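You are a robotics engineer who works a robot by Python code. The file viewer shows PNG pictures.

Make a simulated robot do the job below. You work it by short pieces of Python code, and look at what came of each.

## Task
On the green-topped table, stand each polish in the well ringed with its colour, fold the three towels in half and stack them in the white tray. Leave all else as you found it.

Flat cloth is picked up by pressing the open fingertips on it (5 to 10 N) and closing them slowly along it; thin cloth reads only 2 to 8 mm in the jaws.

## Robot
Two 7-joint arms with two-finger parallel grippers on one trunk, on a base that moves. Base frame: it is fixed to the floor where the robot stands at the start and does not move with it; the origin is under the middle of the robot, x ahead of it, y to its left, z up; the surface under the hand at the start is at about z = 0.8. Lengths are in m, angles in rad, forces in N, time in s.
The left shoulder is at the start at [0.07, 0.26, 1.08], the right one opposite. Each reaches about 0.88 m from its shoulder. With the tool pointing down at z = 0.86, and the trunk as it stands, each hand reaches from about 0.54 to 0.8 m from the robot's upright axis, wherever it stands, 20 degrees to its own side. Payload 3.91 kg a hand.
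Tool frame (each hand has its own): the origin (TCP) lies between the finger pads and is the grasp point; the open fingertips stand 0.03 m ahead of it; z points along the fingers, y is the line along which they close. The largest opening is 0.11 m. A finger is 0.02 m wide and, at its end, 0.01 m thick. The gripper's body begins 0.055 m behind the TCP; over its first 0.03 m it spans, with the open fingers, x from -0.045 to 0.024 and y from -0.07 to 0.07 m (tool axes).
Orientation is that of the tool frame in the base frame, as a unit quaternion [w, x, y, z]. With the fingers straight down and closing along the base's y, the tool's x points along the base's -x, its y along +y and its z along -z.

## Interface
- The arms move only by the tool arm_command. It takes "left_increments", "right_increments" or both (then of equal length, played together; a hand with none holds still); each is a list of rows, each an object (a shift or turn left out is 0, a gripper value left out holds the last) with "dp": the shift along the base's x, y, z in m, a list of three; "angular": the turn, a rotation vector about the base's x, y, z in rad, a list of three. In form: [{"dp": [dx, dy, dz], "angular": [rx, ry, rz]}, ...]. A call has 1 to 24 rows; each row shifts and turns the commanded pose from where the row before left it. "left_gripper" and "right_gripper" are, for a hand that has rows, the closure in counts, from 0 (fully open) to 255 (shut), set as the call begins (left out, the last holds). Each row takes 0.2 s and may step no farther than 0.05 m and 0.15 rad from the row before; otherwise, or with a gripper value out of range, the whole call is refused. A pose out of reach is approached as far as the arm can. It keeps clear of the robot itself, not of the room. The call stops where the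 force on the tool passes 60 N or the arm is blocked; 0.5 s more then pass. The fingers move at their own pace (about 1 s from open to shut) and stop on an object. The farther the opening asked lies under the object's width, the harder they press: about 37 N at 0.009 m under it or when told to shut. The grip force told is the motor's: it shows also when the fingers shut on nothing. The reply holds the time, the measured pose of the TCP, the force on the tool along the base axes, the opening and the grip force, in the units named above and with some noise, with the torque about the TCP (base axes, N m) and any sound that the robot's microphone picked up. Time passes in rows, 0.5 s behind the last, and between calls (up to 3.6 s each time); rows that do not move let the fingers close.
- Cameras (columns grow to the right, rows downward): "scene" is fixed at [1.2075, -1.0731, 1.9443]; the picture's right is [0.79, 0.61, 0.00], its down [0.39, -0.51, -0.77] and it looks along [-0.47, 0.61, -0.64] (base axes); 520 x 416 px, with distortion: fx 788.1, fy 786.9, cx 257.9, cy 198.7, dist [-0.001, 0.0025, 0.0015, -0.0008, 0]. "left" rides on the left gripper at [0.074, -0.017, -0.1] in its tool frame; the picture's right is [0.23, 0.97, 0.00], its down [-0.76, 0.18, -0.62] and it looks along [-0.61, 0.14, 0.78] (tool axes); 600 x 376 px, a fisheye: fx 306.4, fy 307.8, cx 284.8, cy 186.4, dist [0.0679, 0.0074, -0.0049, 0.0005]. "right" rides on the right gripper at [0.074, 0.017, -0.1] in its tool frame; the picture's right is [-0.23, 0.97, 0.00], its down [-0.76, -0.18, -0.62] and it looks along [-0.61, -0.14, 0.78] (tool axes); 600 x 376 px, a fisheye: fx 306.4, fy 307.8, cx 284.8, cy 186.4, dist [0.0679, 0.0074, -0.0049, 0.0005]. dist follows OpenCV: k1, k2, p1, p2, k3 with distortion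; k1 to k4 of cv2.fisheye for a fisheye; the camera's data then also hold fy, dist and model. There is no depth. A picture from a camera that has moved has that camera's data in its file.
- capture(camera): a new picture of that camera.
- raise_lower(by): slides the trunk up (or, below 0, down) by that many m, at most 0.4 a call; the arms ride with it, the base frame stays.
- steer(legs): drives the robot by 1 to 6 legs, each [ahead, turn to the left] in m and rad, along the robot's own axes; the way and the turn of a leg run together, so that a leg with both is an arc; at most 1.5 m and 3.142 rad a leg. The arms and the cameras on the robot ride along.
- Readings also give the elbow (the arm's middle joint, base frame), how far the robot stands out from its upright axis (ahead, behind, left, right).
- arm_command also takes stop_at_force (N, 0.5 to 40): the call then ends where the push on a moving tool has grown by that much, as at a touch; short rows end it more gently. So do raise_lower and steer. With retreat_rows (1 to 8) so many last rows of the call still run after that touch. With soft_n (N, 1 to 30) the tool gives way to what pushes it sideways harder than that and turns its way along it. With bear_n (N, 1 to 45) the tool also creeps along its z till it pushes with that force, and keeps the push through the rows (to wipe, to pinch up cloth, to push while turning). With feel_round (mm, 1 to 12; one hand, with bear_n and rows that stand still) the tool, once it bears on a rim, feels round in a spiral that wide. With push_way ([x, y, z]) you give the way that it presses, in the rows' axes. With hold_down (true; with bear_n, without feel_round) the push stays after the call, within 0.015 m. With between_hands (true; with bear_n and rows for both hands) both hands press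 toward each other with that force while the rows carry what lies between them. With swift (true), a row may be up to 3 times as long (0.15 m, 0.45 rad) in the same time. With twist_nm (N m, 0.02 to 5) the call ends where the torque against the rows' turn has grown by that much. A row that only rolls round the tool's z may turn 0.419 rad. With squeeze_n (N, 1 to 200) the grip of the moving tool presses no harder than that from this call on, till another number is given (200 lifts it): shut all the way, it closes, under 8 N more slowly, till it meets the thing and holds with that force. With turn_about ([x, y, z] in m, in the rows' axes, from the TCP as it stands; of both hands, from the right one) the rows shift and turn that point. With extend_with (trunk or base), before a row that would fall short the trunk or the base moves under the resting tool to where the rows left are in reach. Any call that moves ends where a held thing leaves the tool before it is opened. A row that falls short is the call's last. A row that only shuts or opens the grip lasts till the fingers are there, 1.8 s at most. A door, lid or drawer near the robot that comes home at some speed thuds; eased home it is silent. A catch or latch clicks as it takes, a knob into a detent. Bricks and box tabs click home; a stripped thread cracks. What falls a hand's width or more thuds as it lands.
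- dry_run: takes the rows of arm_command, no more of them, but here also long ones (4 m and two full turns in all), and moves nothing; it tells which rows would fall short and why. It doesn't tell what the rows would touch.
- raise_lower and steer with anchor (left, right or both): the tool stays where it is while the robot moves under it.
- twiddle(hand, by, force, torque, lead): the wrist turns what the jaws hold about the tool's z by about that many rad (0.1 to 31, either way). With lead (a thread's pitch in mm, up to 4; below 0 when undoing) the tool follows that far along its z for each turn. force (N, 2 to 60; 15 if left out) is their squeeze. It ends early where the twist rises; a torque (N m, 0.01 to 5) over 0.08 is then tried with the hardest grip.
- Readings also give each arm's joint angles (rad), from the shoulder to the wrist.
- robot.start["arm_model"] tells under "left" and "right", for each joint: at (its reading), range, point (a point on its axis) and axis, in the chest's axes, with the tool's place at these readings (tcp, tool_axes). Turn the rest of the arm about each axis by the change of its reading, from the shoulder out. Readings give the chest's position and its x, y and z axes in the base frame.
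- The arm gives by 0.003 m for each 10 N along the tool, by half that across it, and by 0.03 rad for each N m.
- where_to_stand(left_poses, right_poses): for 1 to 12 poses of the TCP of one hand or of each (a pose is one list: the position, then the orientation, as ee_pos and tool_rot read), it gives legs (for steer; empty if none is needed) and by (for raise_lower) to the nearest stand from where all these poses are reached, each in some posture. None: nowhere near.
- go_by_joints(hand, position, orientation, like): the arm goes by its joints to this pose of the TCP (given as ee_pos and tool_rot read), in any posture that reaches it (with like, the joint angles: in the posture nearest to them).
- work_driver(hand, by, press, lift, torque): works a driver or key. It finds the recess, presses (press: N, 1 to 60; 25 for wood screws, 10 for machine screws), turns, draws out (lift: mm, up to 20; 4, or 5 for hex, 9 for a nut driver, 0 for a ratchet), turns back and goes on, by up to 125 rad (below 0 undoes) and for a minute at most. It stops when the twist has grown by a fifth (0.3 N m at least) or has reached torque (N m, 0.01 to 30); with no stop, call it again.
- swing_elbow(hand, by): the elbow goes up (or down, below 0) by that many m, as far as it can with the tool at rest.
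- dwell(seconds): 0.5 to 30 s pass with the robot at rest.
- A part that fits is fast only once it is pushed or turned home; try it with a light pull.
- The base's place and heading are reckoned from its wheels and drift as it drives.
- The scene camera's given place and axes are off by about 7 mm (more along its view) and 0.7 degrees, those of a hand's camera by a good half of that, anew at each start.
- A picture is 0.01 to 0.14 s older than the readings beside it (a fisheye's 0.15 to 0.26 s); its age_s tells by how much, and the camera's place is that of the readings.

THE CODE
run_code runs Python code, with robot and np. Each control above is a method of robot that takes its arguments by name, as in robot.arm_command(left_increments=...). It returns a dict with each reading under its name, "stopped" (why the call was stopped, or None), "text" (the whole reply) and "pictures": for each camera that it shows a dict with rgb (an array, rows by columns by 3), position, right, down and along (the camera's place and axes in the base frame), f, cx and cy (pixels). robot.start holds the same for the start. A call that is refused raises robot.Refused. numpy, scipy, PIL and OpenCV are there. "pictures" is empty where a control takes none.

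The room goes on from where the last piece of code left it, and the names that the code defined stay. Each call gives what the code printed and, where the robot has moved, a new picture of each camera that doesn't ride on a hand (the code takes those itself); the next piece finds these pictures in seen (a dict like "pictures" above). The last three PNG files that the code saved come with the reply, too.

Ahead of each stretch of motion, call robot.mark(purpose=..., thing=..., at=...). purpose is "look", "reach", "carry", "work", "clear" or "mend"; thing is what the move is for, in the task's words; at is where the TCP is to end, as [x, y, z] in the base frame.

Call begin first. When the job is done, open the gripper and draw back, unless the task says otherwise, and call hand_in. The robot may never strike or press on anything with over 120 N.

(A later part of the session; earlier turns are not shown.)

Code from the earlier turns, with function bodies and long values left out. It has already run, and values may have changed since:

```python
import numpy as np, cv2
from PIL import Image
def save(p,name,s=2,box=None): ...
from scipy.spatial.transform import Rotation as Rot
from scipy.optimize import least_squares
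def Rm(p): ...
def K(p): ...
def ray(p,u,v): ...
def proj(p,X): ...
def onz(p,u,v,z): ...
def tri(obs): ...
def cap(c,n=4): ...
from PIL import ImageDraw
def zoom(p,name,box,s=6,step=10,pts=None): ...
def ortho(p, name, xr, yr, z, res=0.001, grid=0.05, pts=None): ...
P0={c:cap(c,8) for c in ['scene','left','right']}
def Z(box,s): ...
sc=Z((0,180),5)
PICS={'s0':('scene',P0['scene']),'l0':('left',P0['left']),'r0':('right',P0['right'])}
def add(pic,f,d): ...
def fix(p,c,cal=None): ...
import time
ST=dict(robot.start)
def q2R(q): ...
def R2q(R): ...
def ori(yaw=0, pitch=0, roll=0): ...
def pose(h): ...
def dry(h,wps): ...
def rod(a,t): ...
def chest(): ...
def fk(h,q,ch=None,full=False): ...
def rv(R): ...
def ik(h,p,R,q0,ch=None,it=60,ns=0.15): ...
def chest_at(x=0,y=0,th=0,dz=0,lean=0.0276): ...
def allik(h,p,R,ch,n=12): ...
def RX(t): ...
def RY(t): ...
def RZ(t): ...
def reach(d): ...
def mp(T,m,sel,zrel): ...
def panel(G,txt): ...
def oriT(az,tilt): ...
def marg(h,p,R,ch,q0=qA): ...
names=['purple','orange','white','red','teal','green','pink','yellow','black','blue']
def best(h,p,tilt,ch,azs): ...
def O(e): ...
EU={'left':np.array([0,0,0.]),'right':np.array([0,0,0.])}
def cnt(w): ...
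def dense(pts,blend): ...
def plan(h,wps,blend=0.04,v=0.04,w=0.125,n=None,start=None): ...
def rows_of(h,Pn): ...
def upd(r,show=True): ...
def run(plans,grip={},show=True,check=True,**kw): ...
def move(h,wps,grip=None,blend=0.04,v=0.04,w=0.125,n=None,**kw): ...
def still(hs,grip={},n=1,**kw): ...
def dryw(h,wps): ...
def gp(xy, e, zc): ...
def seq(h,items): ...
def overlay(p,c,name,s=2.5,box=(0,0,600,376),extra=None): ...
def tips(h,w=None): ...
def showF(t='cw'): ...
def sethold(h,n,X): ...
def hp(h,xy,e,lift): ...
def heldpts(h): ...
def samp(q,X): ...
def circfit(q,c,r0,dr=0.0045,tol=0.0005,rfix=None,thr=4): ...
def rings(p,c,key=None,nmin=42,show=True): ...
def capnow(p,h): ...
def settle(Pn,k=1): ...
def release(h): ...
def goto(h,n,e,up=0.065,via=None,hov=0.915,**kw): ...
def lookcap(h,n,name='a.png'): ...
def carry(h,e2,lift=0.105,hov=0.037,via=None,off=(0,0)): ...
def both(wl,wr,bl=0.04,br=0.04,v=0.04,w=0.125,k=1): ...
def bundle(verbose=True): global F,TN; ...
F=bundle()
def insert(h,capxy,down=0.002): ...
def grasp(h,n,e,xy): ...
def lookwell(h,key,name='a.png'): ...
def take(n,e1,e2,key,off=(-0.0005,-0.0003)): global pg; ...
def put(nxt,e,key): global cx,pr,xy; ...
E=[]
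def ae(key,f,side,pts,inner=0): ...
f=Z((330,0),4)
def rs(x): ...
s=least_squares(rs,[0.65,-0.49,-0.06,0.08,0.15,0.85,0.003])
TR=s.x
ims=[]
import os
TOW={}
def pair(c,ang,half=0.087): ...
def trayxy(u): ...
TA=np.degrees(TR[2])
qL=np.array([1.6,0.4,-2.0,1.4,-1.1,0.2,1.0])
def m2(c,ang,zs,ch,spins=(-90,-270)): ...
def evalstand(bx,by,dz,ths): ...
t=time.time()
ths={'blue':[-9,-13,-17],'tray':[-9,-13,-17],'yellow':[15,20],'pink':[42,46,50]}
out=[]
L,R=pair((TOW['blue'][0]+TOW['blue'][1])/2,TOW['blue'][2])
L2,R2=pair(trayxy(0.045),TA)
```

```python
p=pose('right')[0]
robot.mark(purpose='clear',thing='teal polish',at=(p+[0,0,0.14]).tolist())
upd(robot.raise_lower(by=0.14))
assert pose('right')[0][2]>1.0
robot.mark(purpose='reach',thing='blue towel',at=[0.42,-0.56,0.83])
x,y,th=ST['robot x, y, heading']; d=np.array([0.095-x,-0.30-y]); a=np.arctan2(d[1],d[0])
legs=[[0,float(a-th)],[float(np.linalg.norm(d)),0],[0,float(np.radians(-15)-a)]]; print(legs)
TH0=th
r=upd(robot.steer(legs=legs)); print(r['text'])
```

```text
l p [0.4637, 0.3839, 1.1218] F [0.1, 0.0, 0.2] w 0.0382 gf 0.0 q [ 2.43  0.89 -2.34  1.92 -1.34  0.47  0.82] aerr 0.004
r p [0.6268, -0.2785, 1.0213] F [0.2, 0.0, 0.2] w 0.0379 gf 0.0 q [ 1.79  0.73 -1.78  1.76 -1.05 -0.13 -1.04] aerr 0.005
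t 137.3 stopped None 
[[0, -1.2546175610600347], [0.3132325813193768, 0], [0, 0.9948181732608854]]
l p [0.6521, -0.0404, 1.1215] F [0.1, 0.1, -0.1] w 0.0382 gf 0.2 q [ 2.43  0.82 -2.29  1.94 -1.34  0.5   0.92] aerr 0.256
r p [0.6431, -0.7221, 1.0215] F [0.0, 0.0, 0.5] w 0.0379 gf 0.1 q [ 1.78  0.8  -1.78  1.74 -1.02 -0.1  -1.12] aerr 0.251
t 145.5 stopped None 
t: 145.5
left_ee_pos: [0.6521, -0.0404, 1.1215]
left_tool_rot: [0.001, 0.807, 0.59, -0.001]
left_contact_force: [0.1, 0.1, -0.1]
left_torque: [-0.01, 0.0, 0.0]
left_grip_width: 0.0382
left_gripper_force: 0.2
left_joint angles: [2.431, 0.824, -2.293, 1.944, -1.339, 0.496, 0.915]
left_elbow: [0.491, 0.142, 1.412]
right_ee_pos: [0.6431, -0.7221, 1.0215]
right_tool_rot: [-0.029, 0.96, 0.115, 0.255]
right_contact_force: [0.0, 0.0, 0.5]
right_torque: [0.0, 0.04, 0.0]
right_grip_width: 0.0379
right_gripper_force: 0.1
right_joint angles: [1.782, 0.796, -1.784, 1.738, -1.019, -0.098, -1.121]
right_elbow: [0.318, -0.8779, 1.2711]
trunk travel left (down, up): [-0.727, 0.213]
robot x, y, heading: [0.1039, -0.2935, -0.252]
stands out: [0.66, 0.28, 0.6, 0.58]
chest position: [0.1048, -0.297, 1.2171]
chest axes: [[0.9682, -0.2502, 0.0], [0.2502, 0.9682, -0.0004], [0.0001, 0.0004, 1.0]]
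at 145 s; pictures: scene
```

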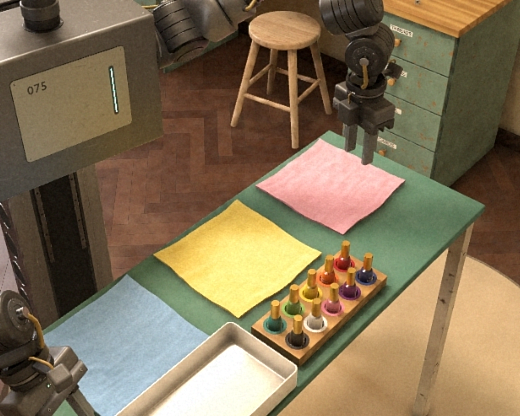

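```python
def resync():
    # bring the Euler bookkeeping in line after a base turn
    for h in EU:
        d=(pose(h)[1]*O(EU[h]).inv()).as_rotvec(); EU[h]=EU[h]+[np.degrees(d[2]),0,0]
resync(); print(EU)
for h in EU: print(fk(h,ST[h+'_joint angles'])[0],pose(h)[0])
def trayrim(z=None,inset=0):
    a,b=TR[3]-inset,TR[4]-inset; t=np.linspace(-1,1,15)
    l=np.vstack([np.c_[a+0*t,b*t],np.c_[-a+0*t,b*t],np.c_[a*t,b+0*t],np.c_[a*t,-b+0*t]])
    return Rot.from_euler('z',TR[2]).apply(np.c_[l,0*l[:,0]])+[TR[0],TR[1],TR[5] if z is None else z]
FW=dict(F)
for n in names: F.pop('c_'+n)
pl=cap('left'); pr=cap('right'); overlay(pl,'left','a.png',extra=trayrim()); overlay(pr,'right','b.png',extra=trayrim())
```

```text
{'left': array([-17.659,   0.   , -90.   ]), 'right': array([  13.617,   30.   , -180.   ])}
[ 0.652 -0.041  1.121] [ 0.652 -0.04   1.121]
[ 0.644 -0.723  1.022] [ 0.643 -0.722  1.022]
at 145 s; pictures: a.png, b.png
```

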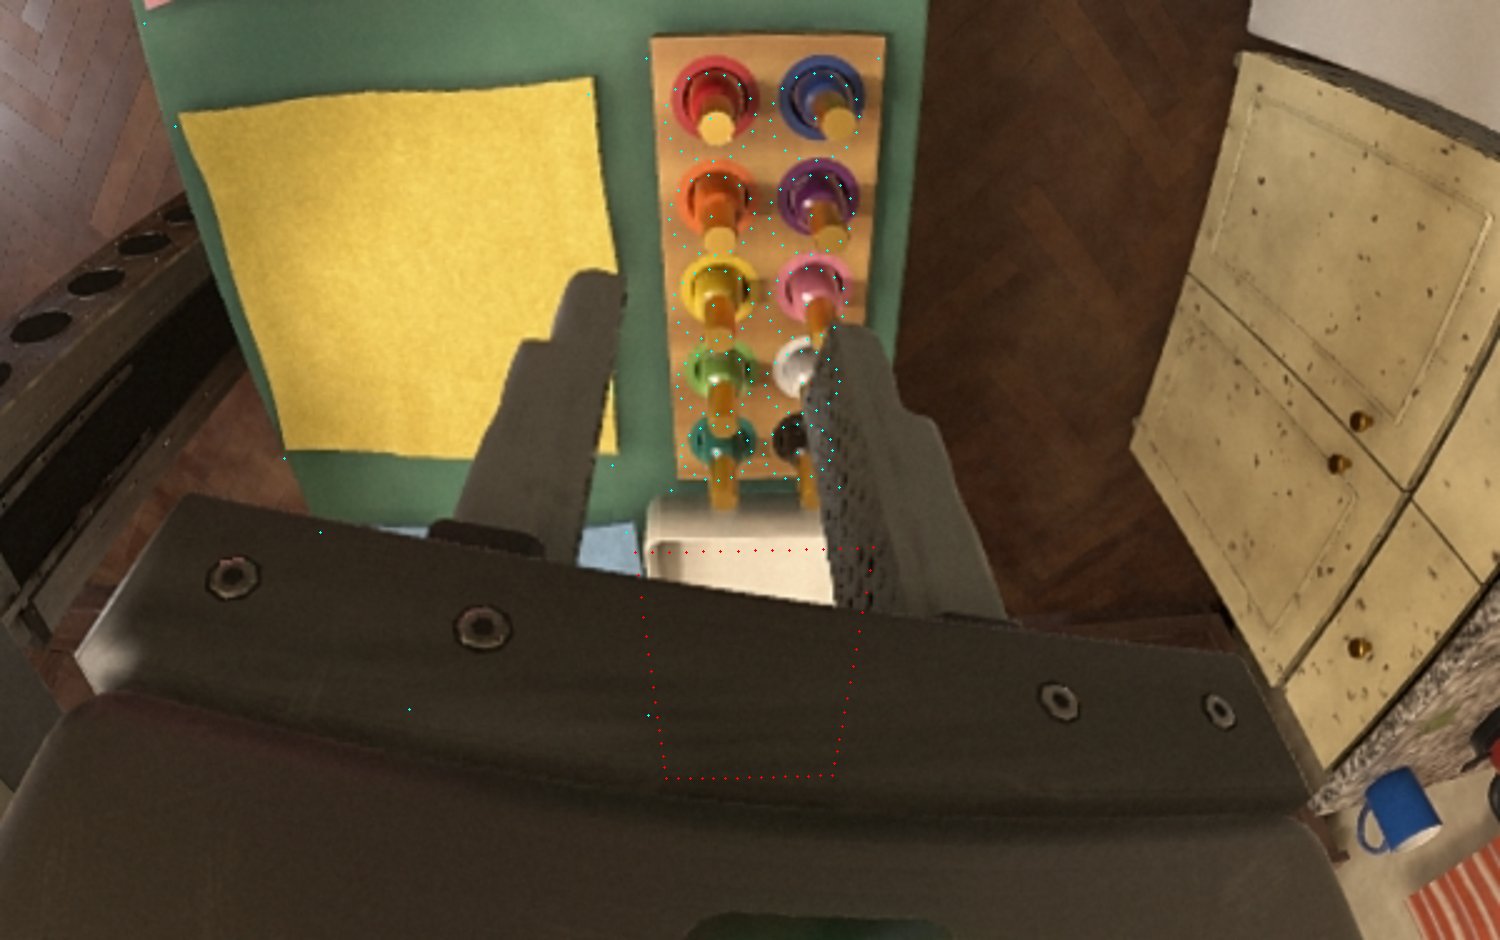

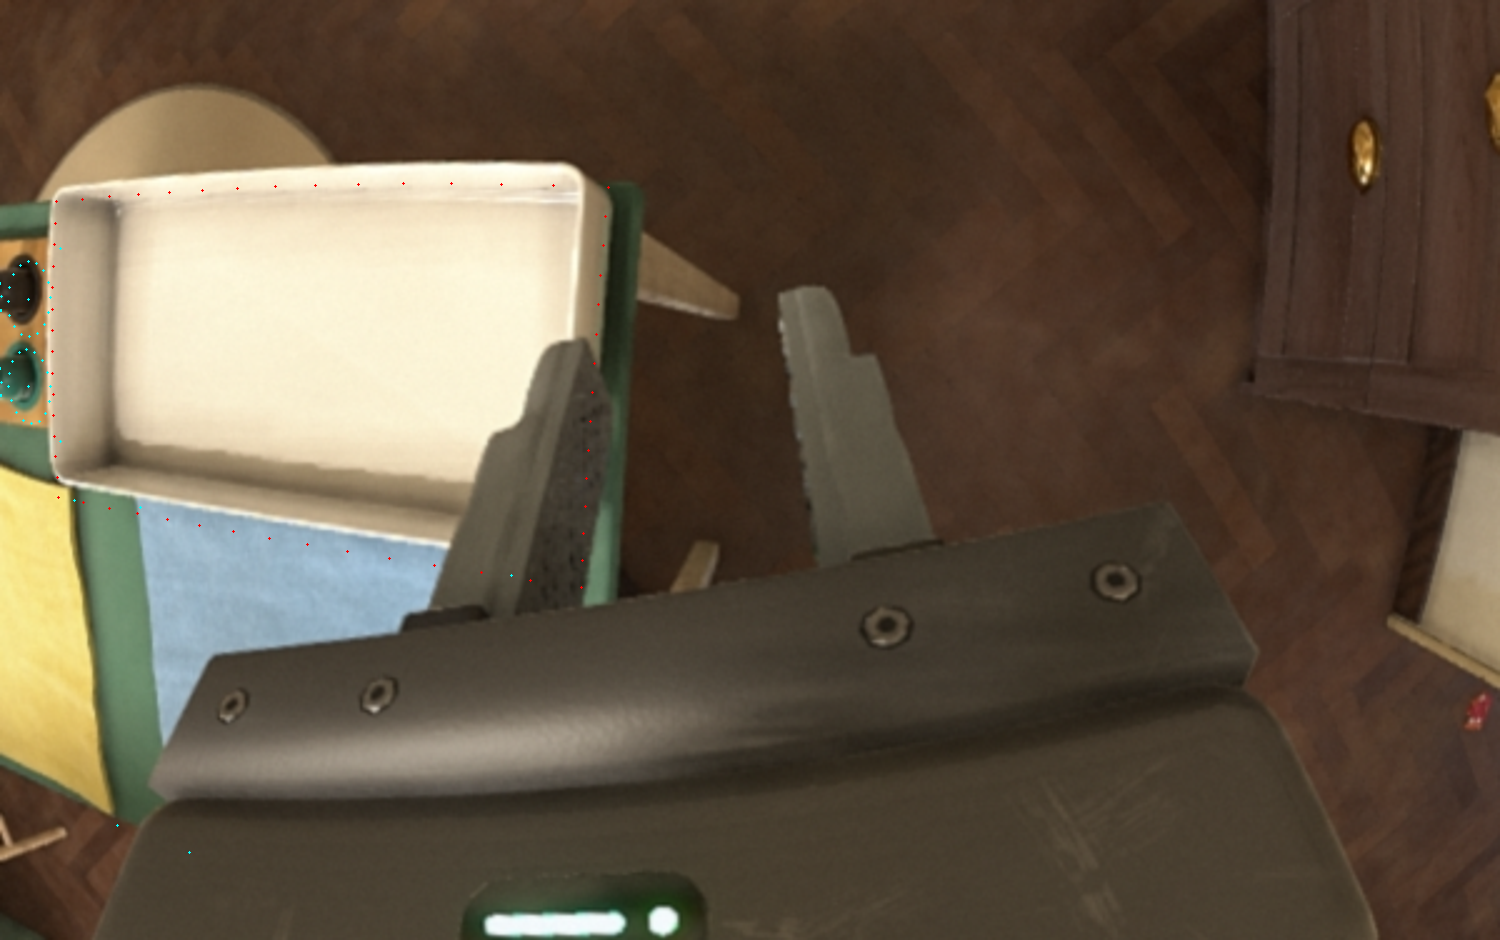

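```python
TRW=TR.copy(); FW={k:v for k,v in FW.items() if k[0]!='c'}; TOWW=dict(TOW); XF=np.zeros(4)
def w2t(X,x=None):
    x=XF if x is None else x; X=np.array(X,float); c=np.array([0.5,-0.3,0]); return Rot.from_euler('z',x[2]).apply(X-c)+c+[x[0],x[1],x[3]]
def t2w(X,x=None):
    x=XF if x is None else x; X=np.array(X,float); c=np.array([0.5,-0.3,0]); return Rot.from_euler('z',-x[2]).apply(X-c-[x[0],x[1],x[3]])+c
def setxf(x):
    global XF,F,TR,TA
    XF=np.array(x); F={k:w2t(v) for k,v in FW.items()}; TR=TRW.copy(); TR[:2]=w2t([*TRW[:2],0])[:2]; TR[2]+=XF[2]; TR[5]+=XF[3]; TA=np.degrees(TR[2])
def reloc(pts,edges=[]):
    def rs(x):
        r=[]
        for q,k,uv in pts: X=w2t(FW[k],x); r+=list((onz(q,*uv,X[2])-X)[:2])
        for q,s,uv in edges:
            X=t2w(onz(q,*uv,TRW[5]+x[3]),x); l=Rot.from_euler('z',-TRW[2]).apply(X-[*TRW[:2],0]); a,b=TRW[3:5]
            r.append({'F':l[0]-a,'N':-l[0]-a,'L':l[1]-b,'R':-l[1]-b}[s])
        return np.r_[r,x[3]*0.5]
    s=least_squares(rs,XF); setxf(s.x); print('XF mm',(XF*1000).round(1),'res',(s.fun*1000).round(1))
ql=fix(pl,'left'); qr=fix(pr,'right'); z=Z((0,0),2.5)
reloc([(ql,k,z(*v)) for k,v in dict(k_NL=(650,36),k_FL=(886,37),t_yFL=(593,77),t_yNL=(180,114),t_yNR=(287,449),t_yFR=(618,455),k_NR=(678,479),t_bFL=(634,522),w_red=(716,96),w_blue=(822,96)).items()]+[(qr,'t_yNR',z(113,814))],
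      [(qr,s,z(*v)) for s,v in [('F',(200,176)),('F',(400,163)),('F',(540,163)),('N',(150,499)),('N',(440,546)),('R',(582,300)),('R',(583,200)),('L',(50,330))]])
def towel(k):
    c={s:F['t_'+k+s][:2] for s in ['NL','NR','FL','FR']}; L=(c['NL']+c['FL'])/2; R=(c['NR']+c['FR'])/2
    d=(L-R); return (L+R)/2,np.degrees(np.arctan2(d[1],d[0]))-90
SP={'left':-90,'right':-270}
def wp2(c,ang,z,half=0.087):
    L,R=pair(np.array(c),ang,half); return (np.r_[L,z],(ang,0,SP['left'])),(np.r_[R,z],(ang,0,SP['right']))
def dry2(ws):
    a={}
    for i,h in enumerate(['left','right']):
        p,R=pose(h); rows=[]
        for w in ws:
            q,Q=np.array(w[i][0]),O(w[i][1]); rows.append({'dp':(q-p).tolist(),'angular':(Q*R.inv()).as_rotvec().tolist()}); p,R=q,Q
        a[h+'_increments']=rows
    return robot.dry_run(**a)['text']
c,ang=towel('b'); print(c,ang,TR)
print(dry2([wp2(c,ang,0.93),wp2(c,ang,0.83),wp2(c,ang,0.96),wp2(trayxy(-0.08),TA,0.95),wp2(trayxy(0.045),TA,0.84),wp2(trayxy(0.045),TA,0.93)]))
```

```text
XF mm [ 6.2  7.4 10.4 -3.4] res [-0.7  1.9  1.2  0.5 -0.6  0.2  0.3  0.7 -1.8  1.  -1.5 -1.6 -1.1 -1.3 -0.4 -0.6  0.2  1.7  0.4  1.2  1.1  0.4  0.5  1.3  0.6 -1.2  0.4  1.7 -0.9 -2.8 -1.7]
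[ 0.435 -0.467] -3.0492986199658247 [ 0.655 -0.491 -0.047  0.082  0.16   0.847  0.003]
every row is in reach
at 145 s; pictures: scene
```

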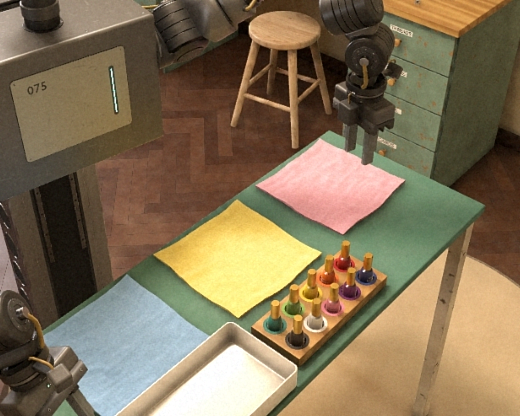

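```python
def two(ws,blend=0.04,v=0.04,w=0.125,k=1): return both([x[0] for x in ws],[x[1] for x in ws],blend,blend,v,w,k)
robot.mark(purpose='reach',thing='blue towel',at=wp2(c,ang,0.83)[1][0].tolist())
pls=two([wp2(c,ang,0.96),wp2(c,ang,0.90)],blend=0.06); print(len(pls['left']))
r=run(pls,{'left':0.052,'right':0.052})
def look2(ex=None,s=2):
    global pl,pr
    pl=cap('left',3); pr=cap('right',3); ex=trayrim() if ex is None else np.vstack([trayrim(),ex])
    overlay(pl,'left','a.png',s=s,extra=ex); overlay(pr,'right','b.png',s=s,extra=ex)
look2()
```

```text
19
l p [0.4375, -0.3821, 0.9018] F [0.1, 0.0, -0.1] w 0.0521 gf 0.1 q [ 1.82 -0.15 -2.05  2.09 -1.01 -0.02  2.37] aerr 0.006
r p [0.4286, -0.5564, 0.9003] F [-0.1, 0.0, 0.0] w 0.0518 gf 0.1 q [ 1.71  0.39 -2.    2.29 -1.2  -0.14  1.64] aerr 0.006
t 150.4 stopped None {"left joints allow a turn about the tool's z of": [5.411, -0.524], "right joints allow a turn about the tool's z of": [1.222, -4.538]}
at 150 s; pictures: scene, a.png, b.png
```

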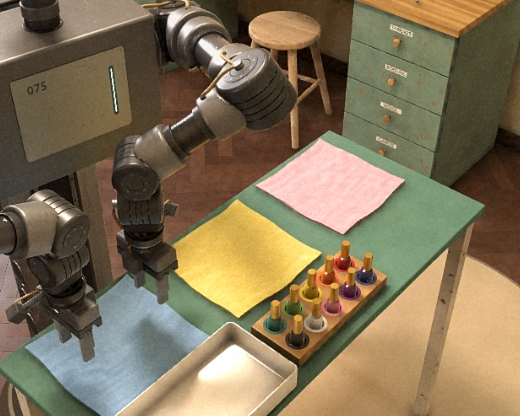

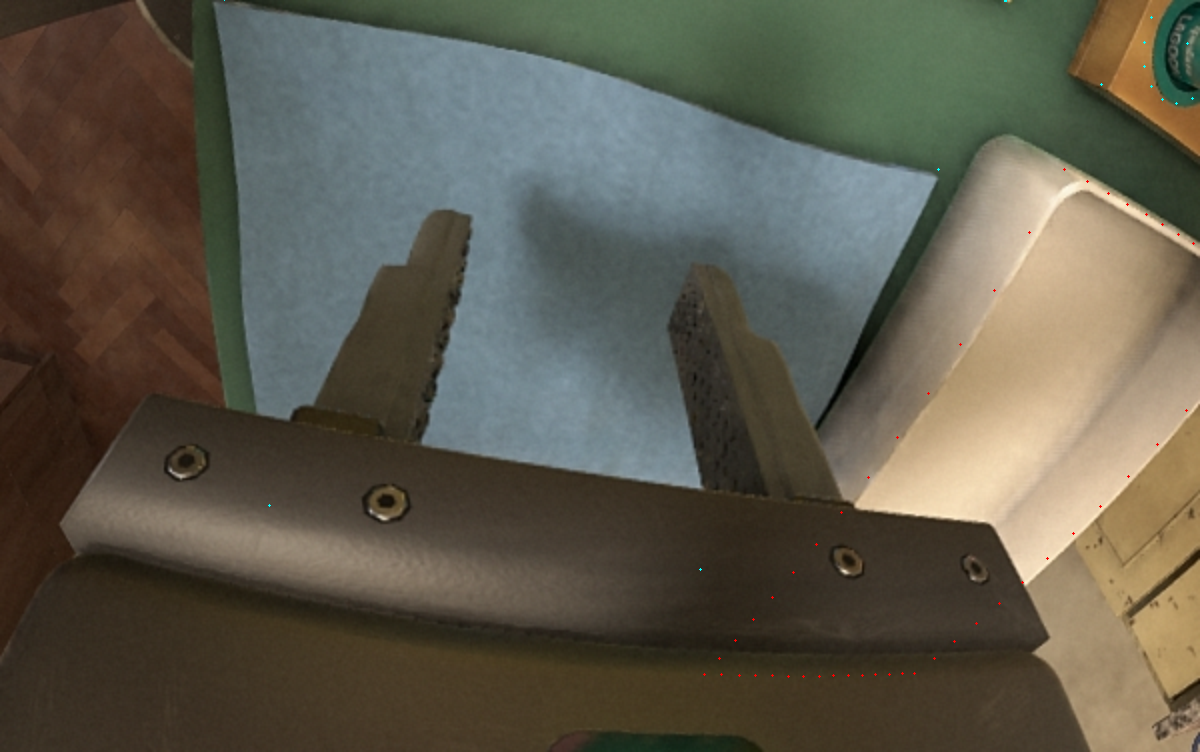

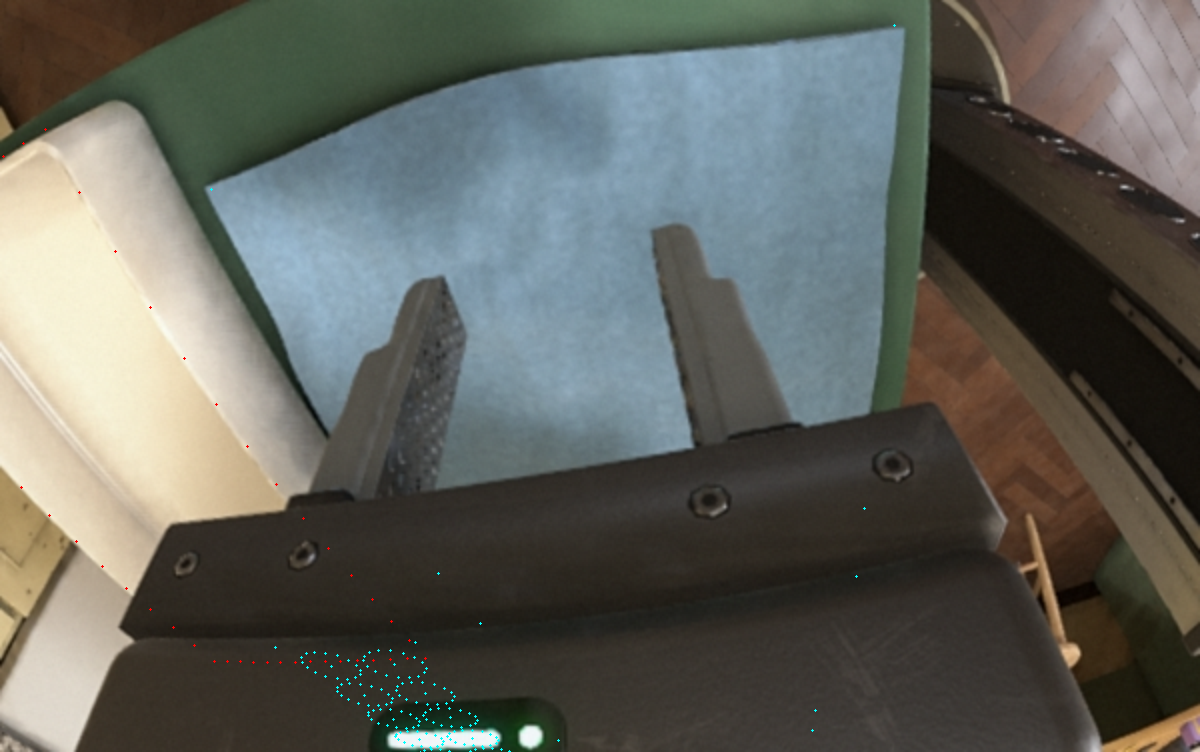

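```python
z=Z((0,0),2); ql=fix(pl,'left'); qr=fix(pr,'right')
for zz in [0.802,0.805]:
    NL=onz(ql,*z(214,3),zz);FL=onz(ql,*z(937,177),zz);NR=onz(qr,*z(905,28),zz);FR=onz(qr,*z(205,187),zz)
    print(zz,NL,FL,NR,FR,np.linalg.norm(NL-FL),np.linalg.norm(NR-FR),(NL+FL)/2*1000,(NR+FR)/2*1000)
print([F['t_b'+s] for s in ['NL','FL','NR','FR']])
print('edge mid L',onz(ql,*z(570,62),0.803),'edge mid R',onz(qr,*z(555,62),0.803))
print('near/far at pinch L',onz(ql,*z(232,130),0.803),onz(ql,*z(890,272),0.803),' R',onz(qr,*z(893,140),0.803),onz(qr,*z(258,280),0.803))
a=ortho(ql,None,(0.28,0.62),(-0.47,-0.30),0.803,0.0005); b=ortho(qr,None,(0.28,0.62),(-0.64,-0.47),0.803,0.0005)
im=Image.fromarray(np.hstack([a,b])); d=ImageDraw.Draw(im)
for X in np.vstack([tips('left'),tips('right')]):
    r_=(0.62-X[0])/0.0005;c_=(-0.30-X[1])/0.0005; d.ellipse([c_-2,r_-2,c_+2,r_+2],fill='red')
im.save('a.png')
```

```text
0.802 [ 0.311 -0.337  0.802] [ 0.568 -0.353  0.802] [ 0.3   -0.583  0.802] [ 0.554 -0.6    0.802] 0.25719831113686276 0.25449778754500013 [ 439.795 -344.809  802.   ] [ 427.313 -591.468  802.   ]
0.805 [ 0.313 -0.337  0.805] [ 0.566 -0.352  0.805] [ 0.302 -0.584  0.805] [ 0.552 -0.6    0.805] 0.25333415191898995 0.25073576061409136 [ 439.528 -344.293  805.   ] [ 426.938 -592.046  805.   ]
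[array([ 0.315, -0.336,  0.802]), array([ 0.567, -0.35 ,  0.802]), array([ 0.304, -0.585,  0.802]), array([ 0.552, -0.598,  0.802])]
edge mid L [ 0.429 -0.345  0.803] edge mid R [ 0.416 -0.597  0.803]
near/far at pinch L [ 0.316 -0.38   0.803] [ 0.566 -0.394  0.803]  R [ 0.308 -0.544  0.803] [ 0.554 -0.557  0.803]
at 150 s; pictures: a.png
```

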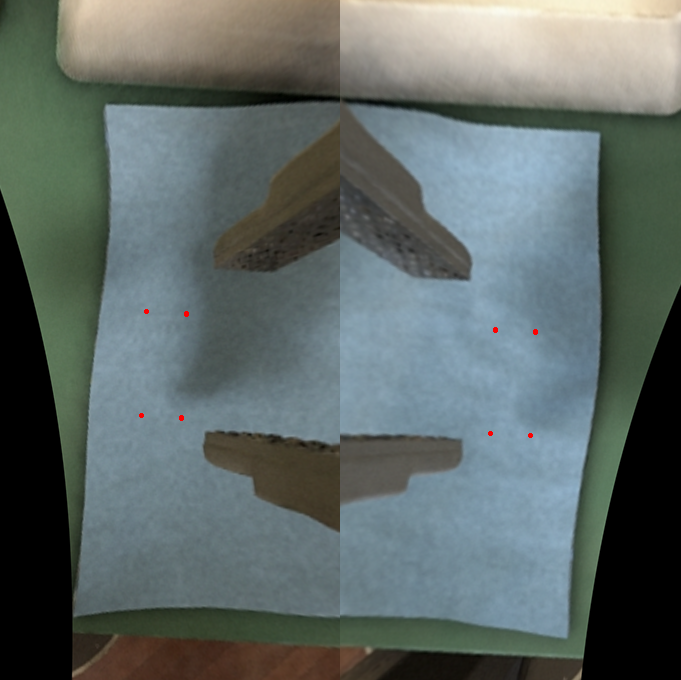

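```python
ang=-3.1; Lp=np.array([0.4395,-0.383]); Rp=np.array([0.430,-0.557])
def wpp(Lp,Rp,ang,z): return (np.r_[Lp,z],(ang,0,SP['left'])),(np.r_[Rp,z],(ang,0,SP['right']))
r=run(two([wpp(Lp,Rp,ang,0.843)],v=0.025,k=0))
r=still(['left','right'],n=6,bear_n=7)
```

```text
l p [0.4393, -0.3822, 0.8424] F [0.1, 0.3, 0.3] w 0.0521 gf 0.2 q [ 1.67 -0.16 -2.13  2.   -1.   -0.14  2.29] aerr 0.006
r p [0.4299, -0.5563, 0.8428] F [-0.2, -0.2, 0.2] w 0.0518 gf 0.1 q [ 1.58  0.39 -2.05  2.19 -1.17 -0.26  1.55] aerr 0.005
t 151.6 stopped None {"left joints allow a turn about the tool's z of": [4.712, -0.698], "right joints allow a turn about the tool's z of": [1.396, -4.538]}
l p [0.4391, -0.3824, 0.8335] F [0.7, 0.5, 6.8] w 0.052 gf 0.0 q [ 1.65 -0.16 -2.14  1.98 -0.99 -0.15  2.28] aerr 0.007
r p [0.4299, -0.5569, 0.8335] F [-0.2, -0.9, 6.3] w 0.0518 gf 0.0 q [ 1.55  0.39 -2.06  2.17 -1.16 -0.28  1.53] aerr 0.004
t 153.2 stopped None {'left_mean force': [0.46, 0.06, 1.73], 'right_mean force': [-0.18, -0.34, 1.6], "left joints allow a turn about the tool's z of": [4.363, -0.698], "right joints allow a turn about the tool's z of": [1.396, -4.538]}
at 153 s; pictures: scene
```

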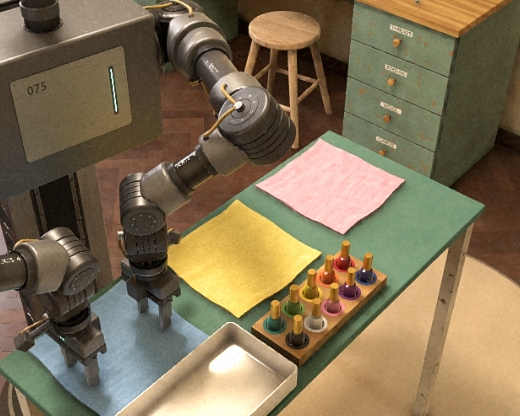

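```python
r=still(['left','right'],{'left':0,'right':0},n=7,bear_n=7,squeeze_n=25)
look2()
```

```text
l p [0.4391, -0.3828, 0.8337] F [-0.6, -1.2, 5.5] w 0.0086 gf 22.7 q [ 1.65 -0.16 -2.14  1.98 -0.99 -0.15  2.27] aerr 0.008
r p [0.4302, -0.5557, 0.8337] F [1.0, 0.4, 8.3] w 0.0061 gf 32.1 q [ 1.55  0.39 -2.05  2.16 -1.16 -0.28  1.53] aerr 0.006
t 156.8 stopped None {'left_mean force': [-0.38, -0.88, 7.05], 'right_mean force': [0.93, 0.76, 6.99], "left joints allow a turn about the tool's z of": [4.363, -0.698], "right joints allow a turn about the tool's z of": [1.396, -4.538]}
at 157 s; pictures: scene, a.png, b.png
```

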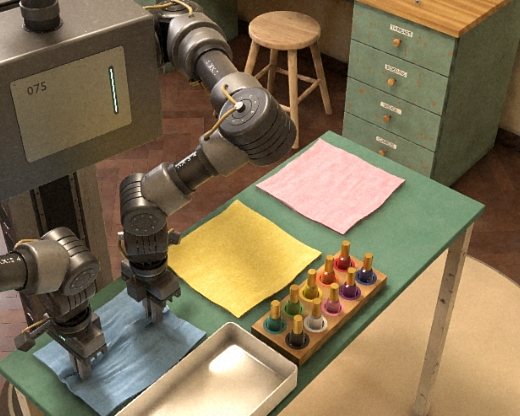

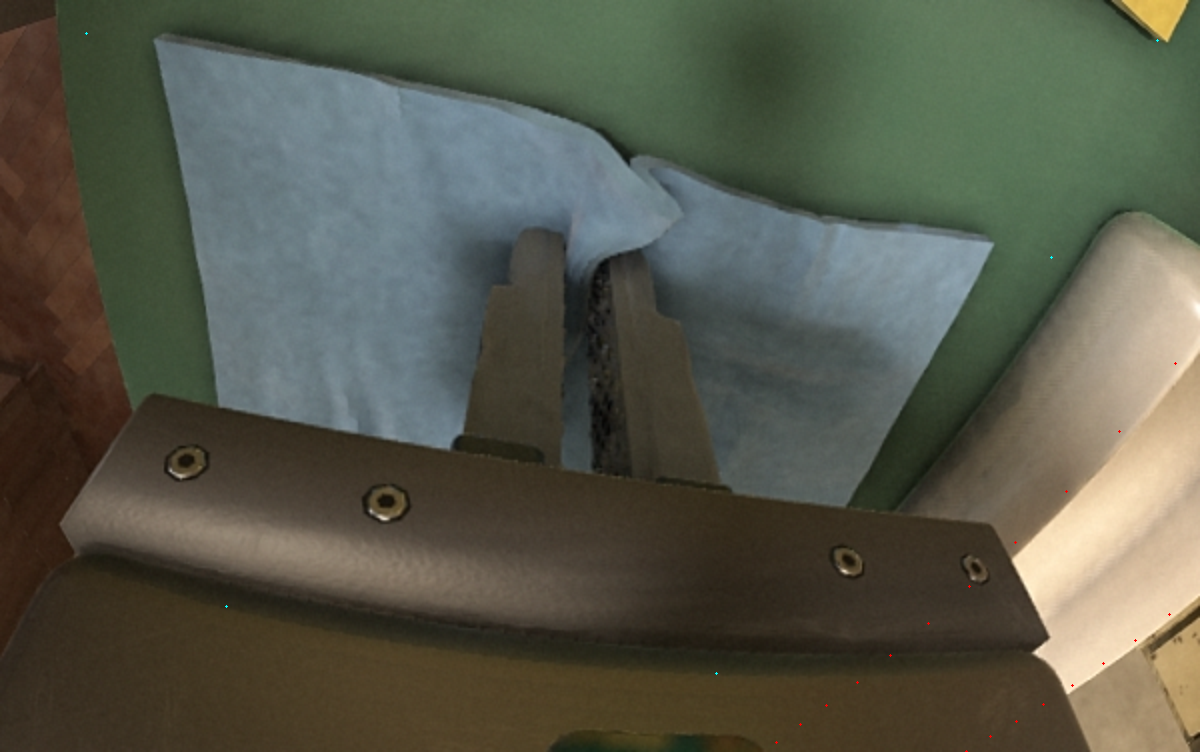

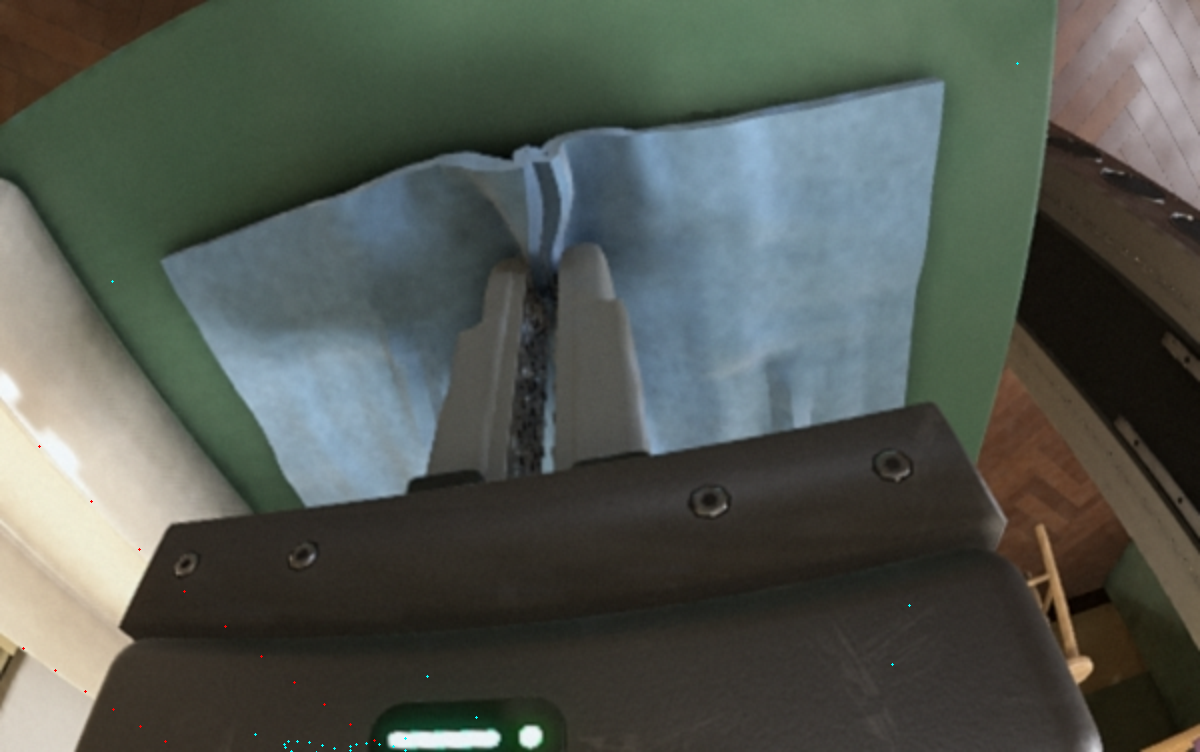

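```python
robot.mark(purpose='work',thing='blue towel (fold in half)',at=wp2(trayxy(-0.15),TA,0.965)[1][0].tolist())
Lp=pose('left')[0][:2];Rp=pose('right')[0][:2]; HALF=np.linalg.norm(Lp-Rp)/2; print(HALF)
r=run(two([wpp(Lp,Rp,ang,0.965),wp2(trayxy(-0.15),TA,0.965,HALF)],blend=0.03,v=0.016,k=2))
look2(); ps=cap('scene',4); zoom(ps,'c.png',(0,230,320,416),5)
```

```text
0.08656445575407958
l p [0.5095, -0.3968, 0.9624] F [-0.1, -1.5, -0.1] w 0.0078 gf 24.2 q [ 1.92 -0.04 -1.97  1.93 -1.07  0.18  2.14] aerr 0.006
r p [0.5003, -0.5709, 0.962] F [-0.4, 1.5, 0.3] w 0.0061 gf 31.8 q [ 1.84  0.42 -1.93  2.07 -1.24  0.1   1.43] aerr 0.006
t 160.0 stopped None {'left_mean force': [0.11, -1.51, -0.09], 'right_mean force': [-0.26, 1.36, 0.37], "left joints allow a turn about the tool's z of": [5.236, -0.873], "right joints allow a turn about the tool's z of": [1.571, -4.363]}
at 161 s; pictures: scene, a.png, b.png, c.png
```

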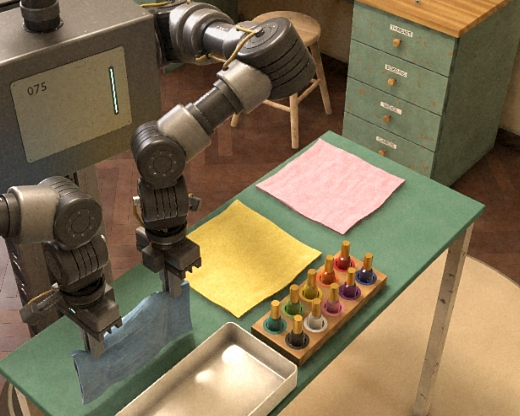

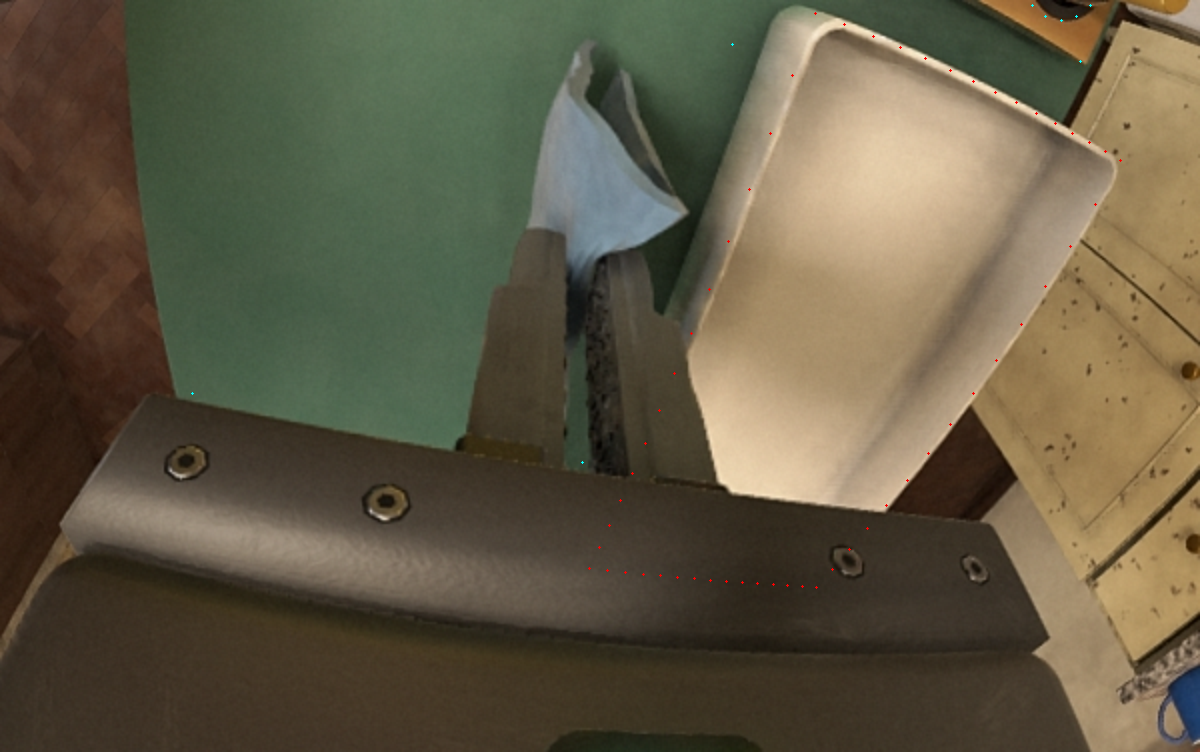

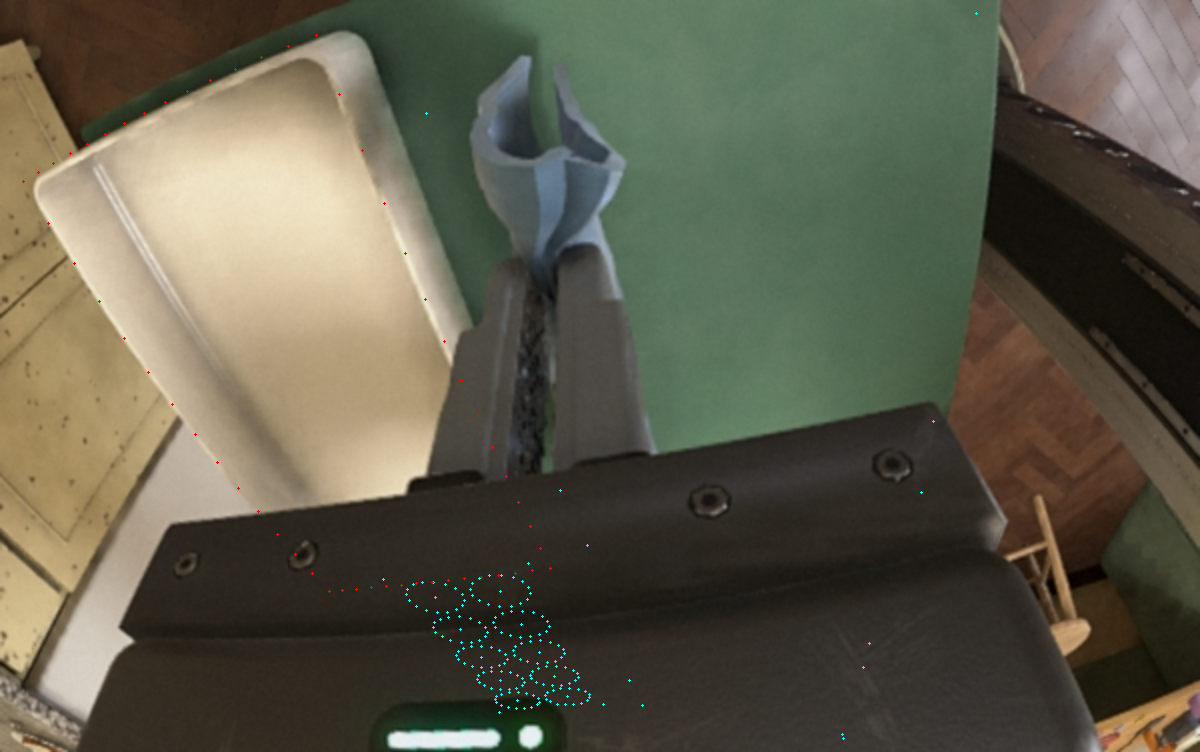

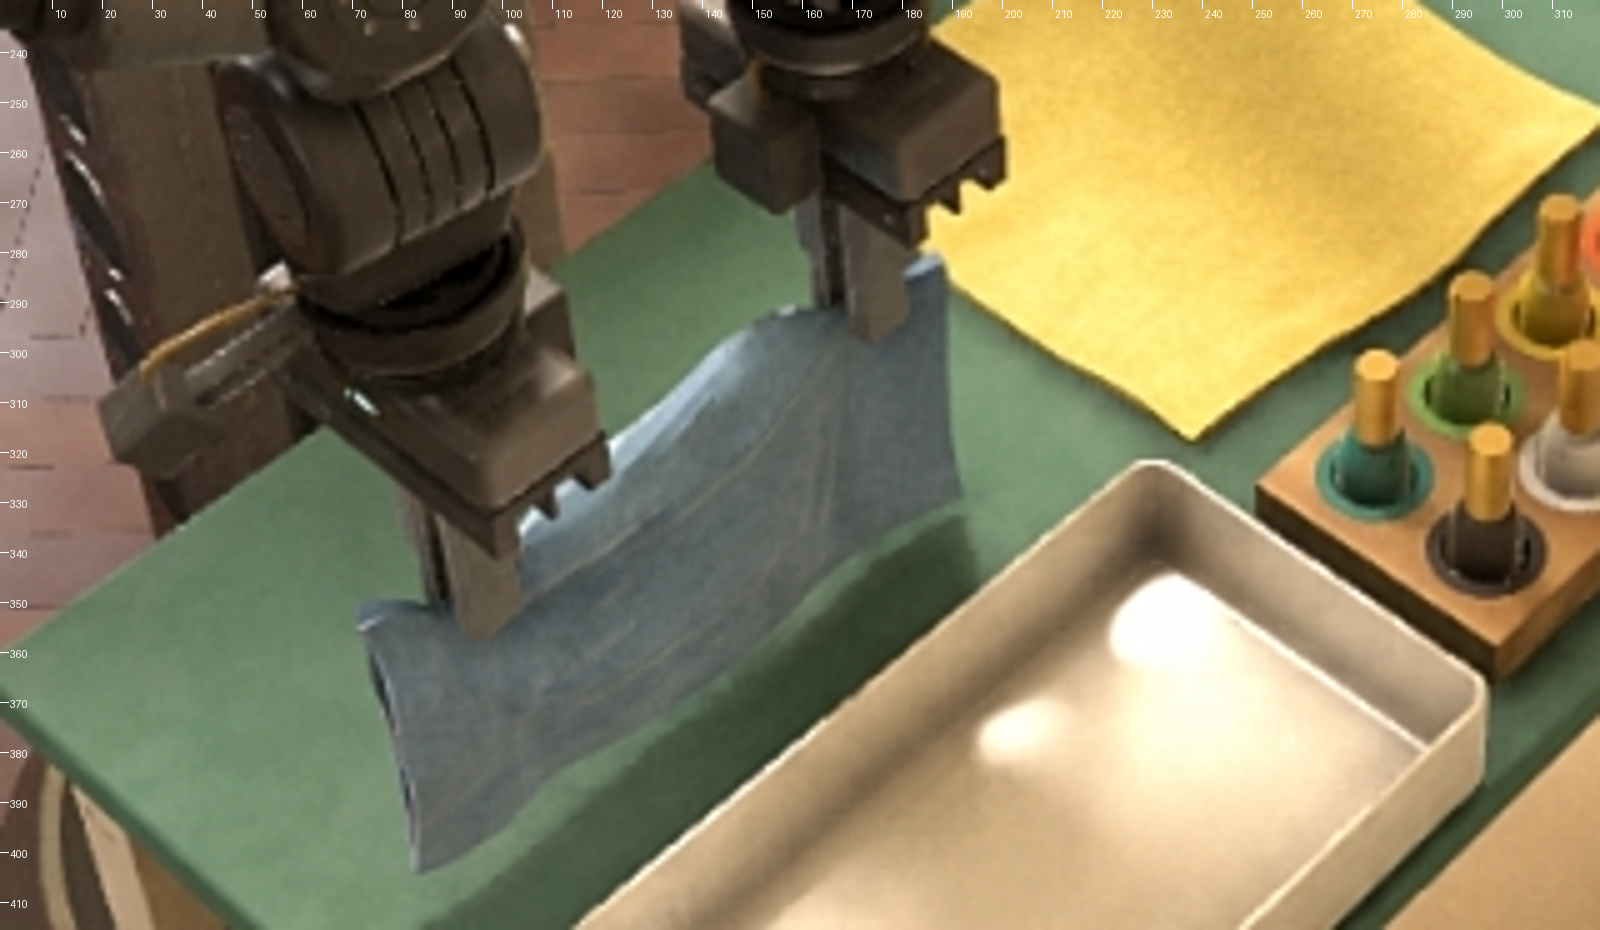

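```python
def scene_t(p):
    q=fix(p,'scene'); R=Rot.from_euler('z',XF[2]); q['position']=w2t(q['position'])
    for k in ['right','down','along']: q[k]=R.apply(q[k])
    return q
qs=scene_t(ps); zs=Z((0,230),5); z=Z((0,0),2)
print(tri([(qs,*zs(963,497)),(fix(pl,'left'),*z(622,68))]),tri([(qs,*zs(418,873)),(fix(pr,'right'),*z(528,56))]))
def drape(us,zs,half,dy=0):
    v=np.array([-np.sin(TR[2]),np.cos(TR[2])])*dy
    return [wp2(trayxy(u)+v,TA,z,half) for u,z in zip(us,zs)]
ws=drape([-0.075,-0.02,0.02,0.044],[0.958,0.925,0.888,0.853],HALF)
print(dry2(ws))
```

```text
(array([ 0.524, -0.367,  0.813]), [7.94069982613516e-05, 7.940699826126548e-05]) (array([ 0.499, -0.612,  0.826]), [0.001089061936481554, 0.0010890619364815927])
every row is in reach
at 161 s; pictures: scene
```

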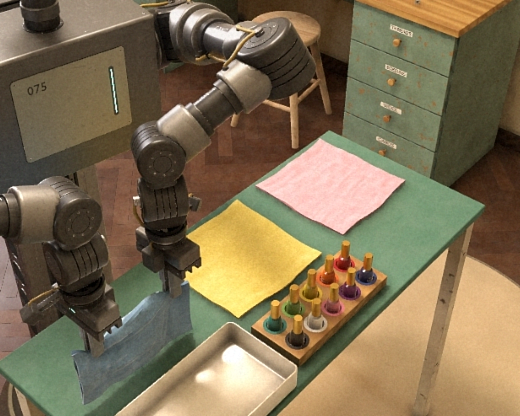

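```python
ws=drape([-0.075,-0.015,0.028,0.051],[0.96,0.928,0.89,0.858],HALF,dy=0.003)
robot.mark(purpose='carry',thing='blue towel',at=ws[-1][1][0].tolist())
pls=two(ws,blend=0.03,v=0.014,k=2); print(len(pls['left']))
r=run(pls)
def look3():
    global ps
    look2(); ps=cap('scene',4); zoom(ps,'c.png',(60,270,330,416),5)
look3()
```

```text
21
l p [0.7087, -0.4039, 0.8584] F [0.0, -0.9, 0.2] w 0.0078 gf 24.9 q [ 1.63 -0.1  -2.22  1.01 -1.02  0.38  1.42] aerr 0.003
r p [0.7021, -0.5764, 0.858] F [-0.1, 0.6, 0.5] w 0.0061 gf 30.8 q [ 1.59 -0.   -2.18  0.87 -1.09  0.39  0.75] aerr 0.003
t 165.7 stopped None {'left_mean force': [0.26, -0.91, 0.06], 'right_mean force': [0.18, 0.6, 0.45], "left joints allow a turn about the tool's z of": [4.712, -1.92], "right joints allow a turn about the tool's z of": [2.618, -4.014]}
at 166 s; pictures: scene, a.png, b.png, c.png
```

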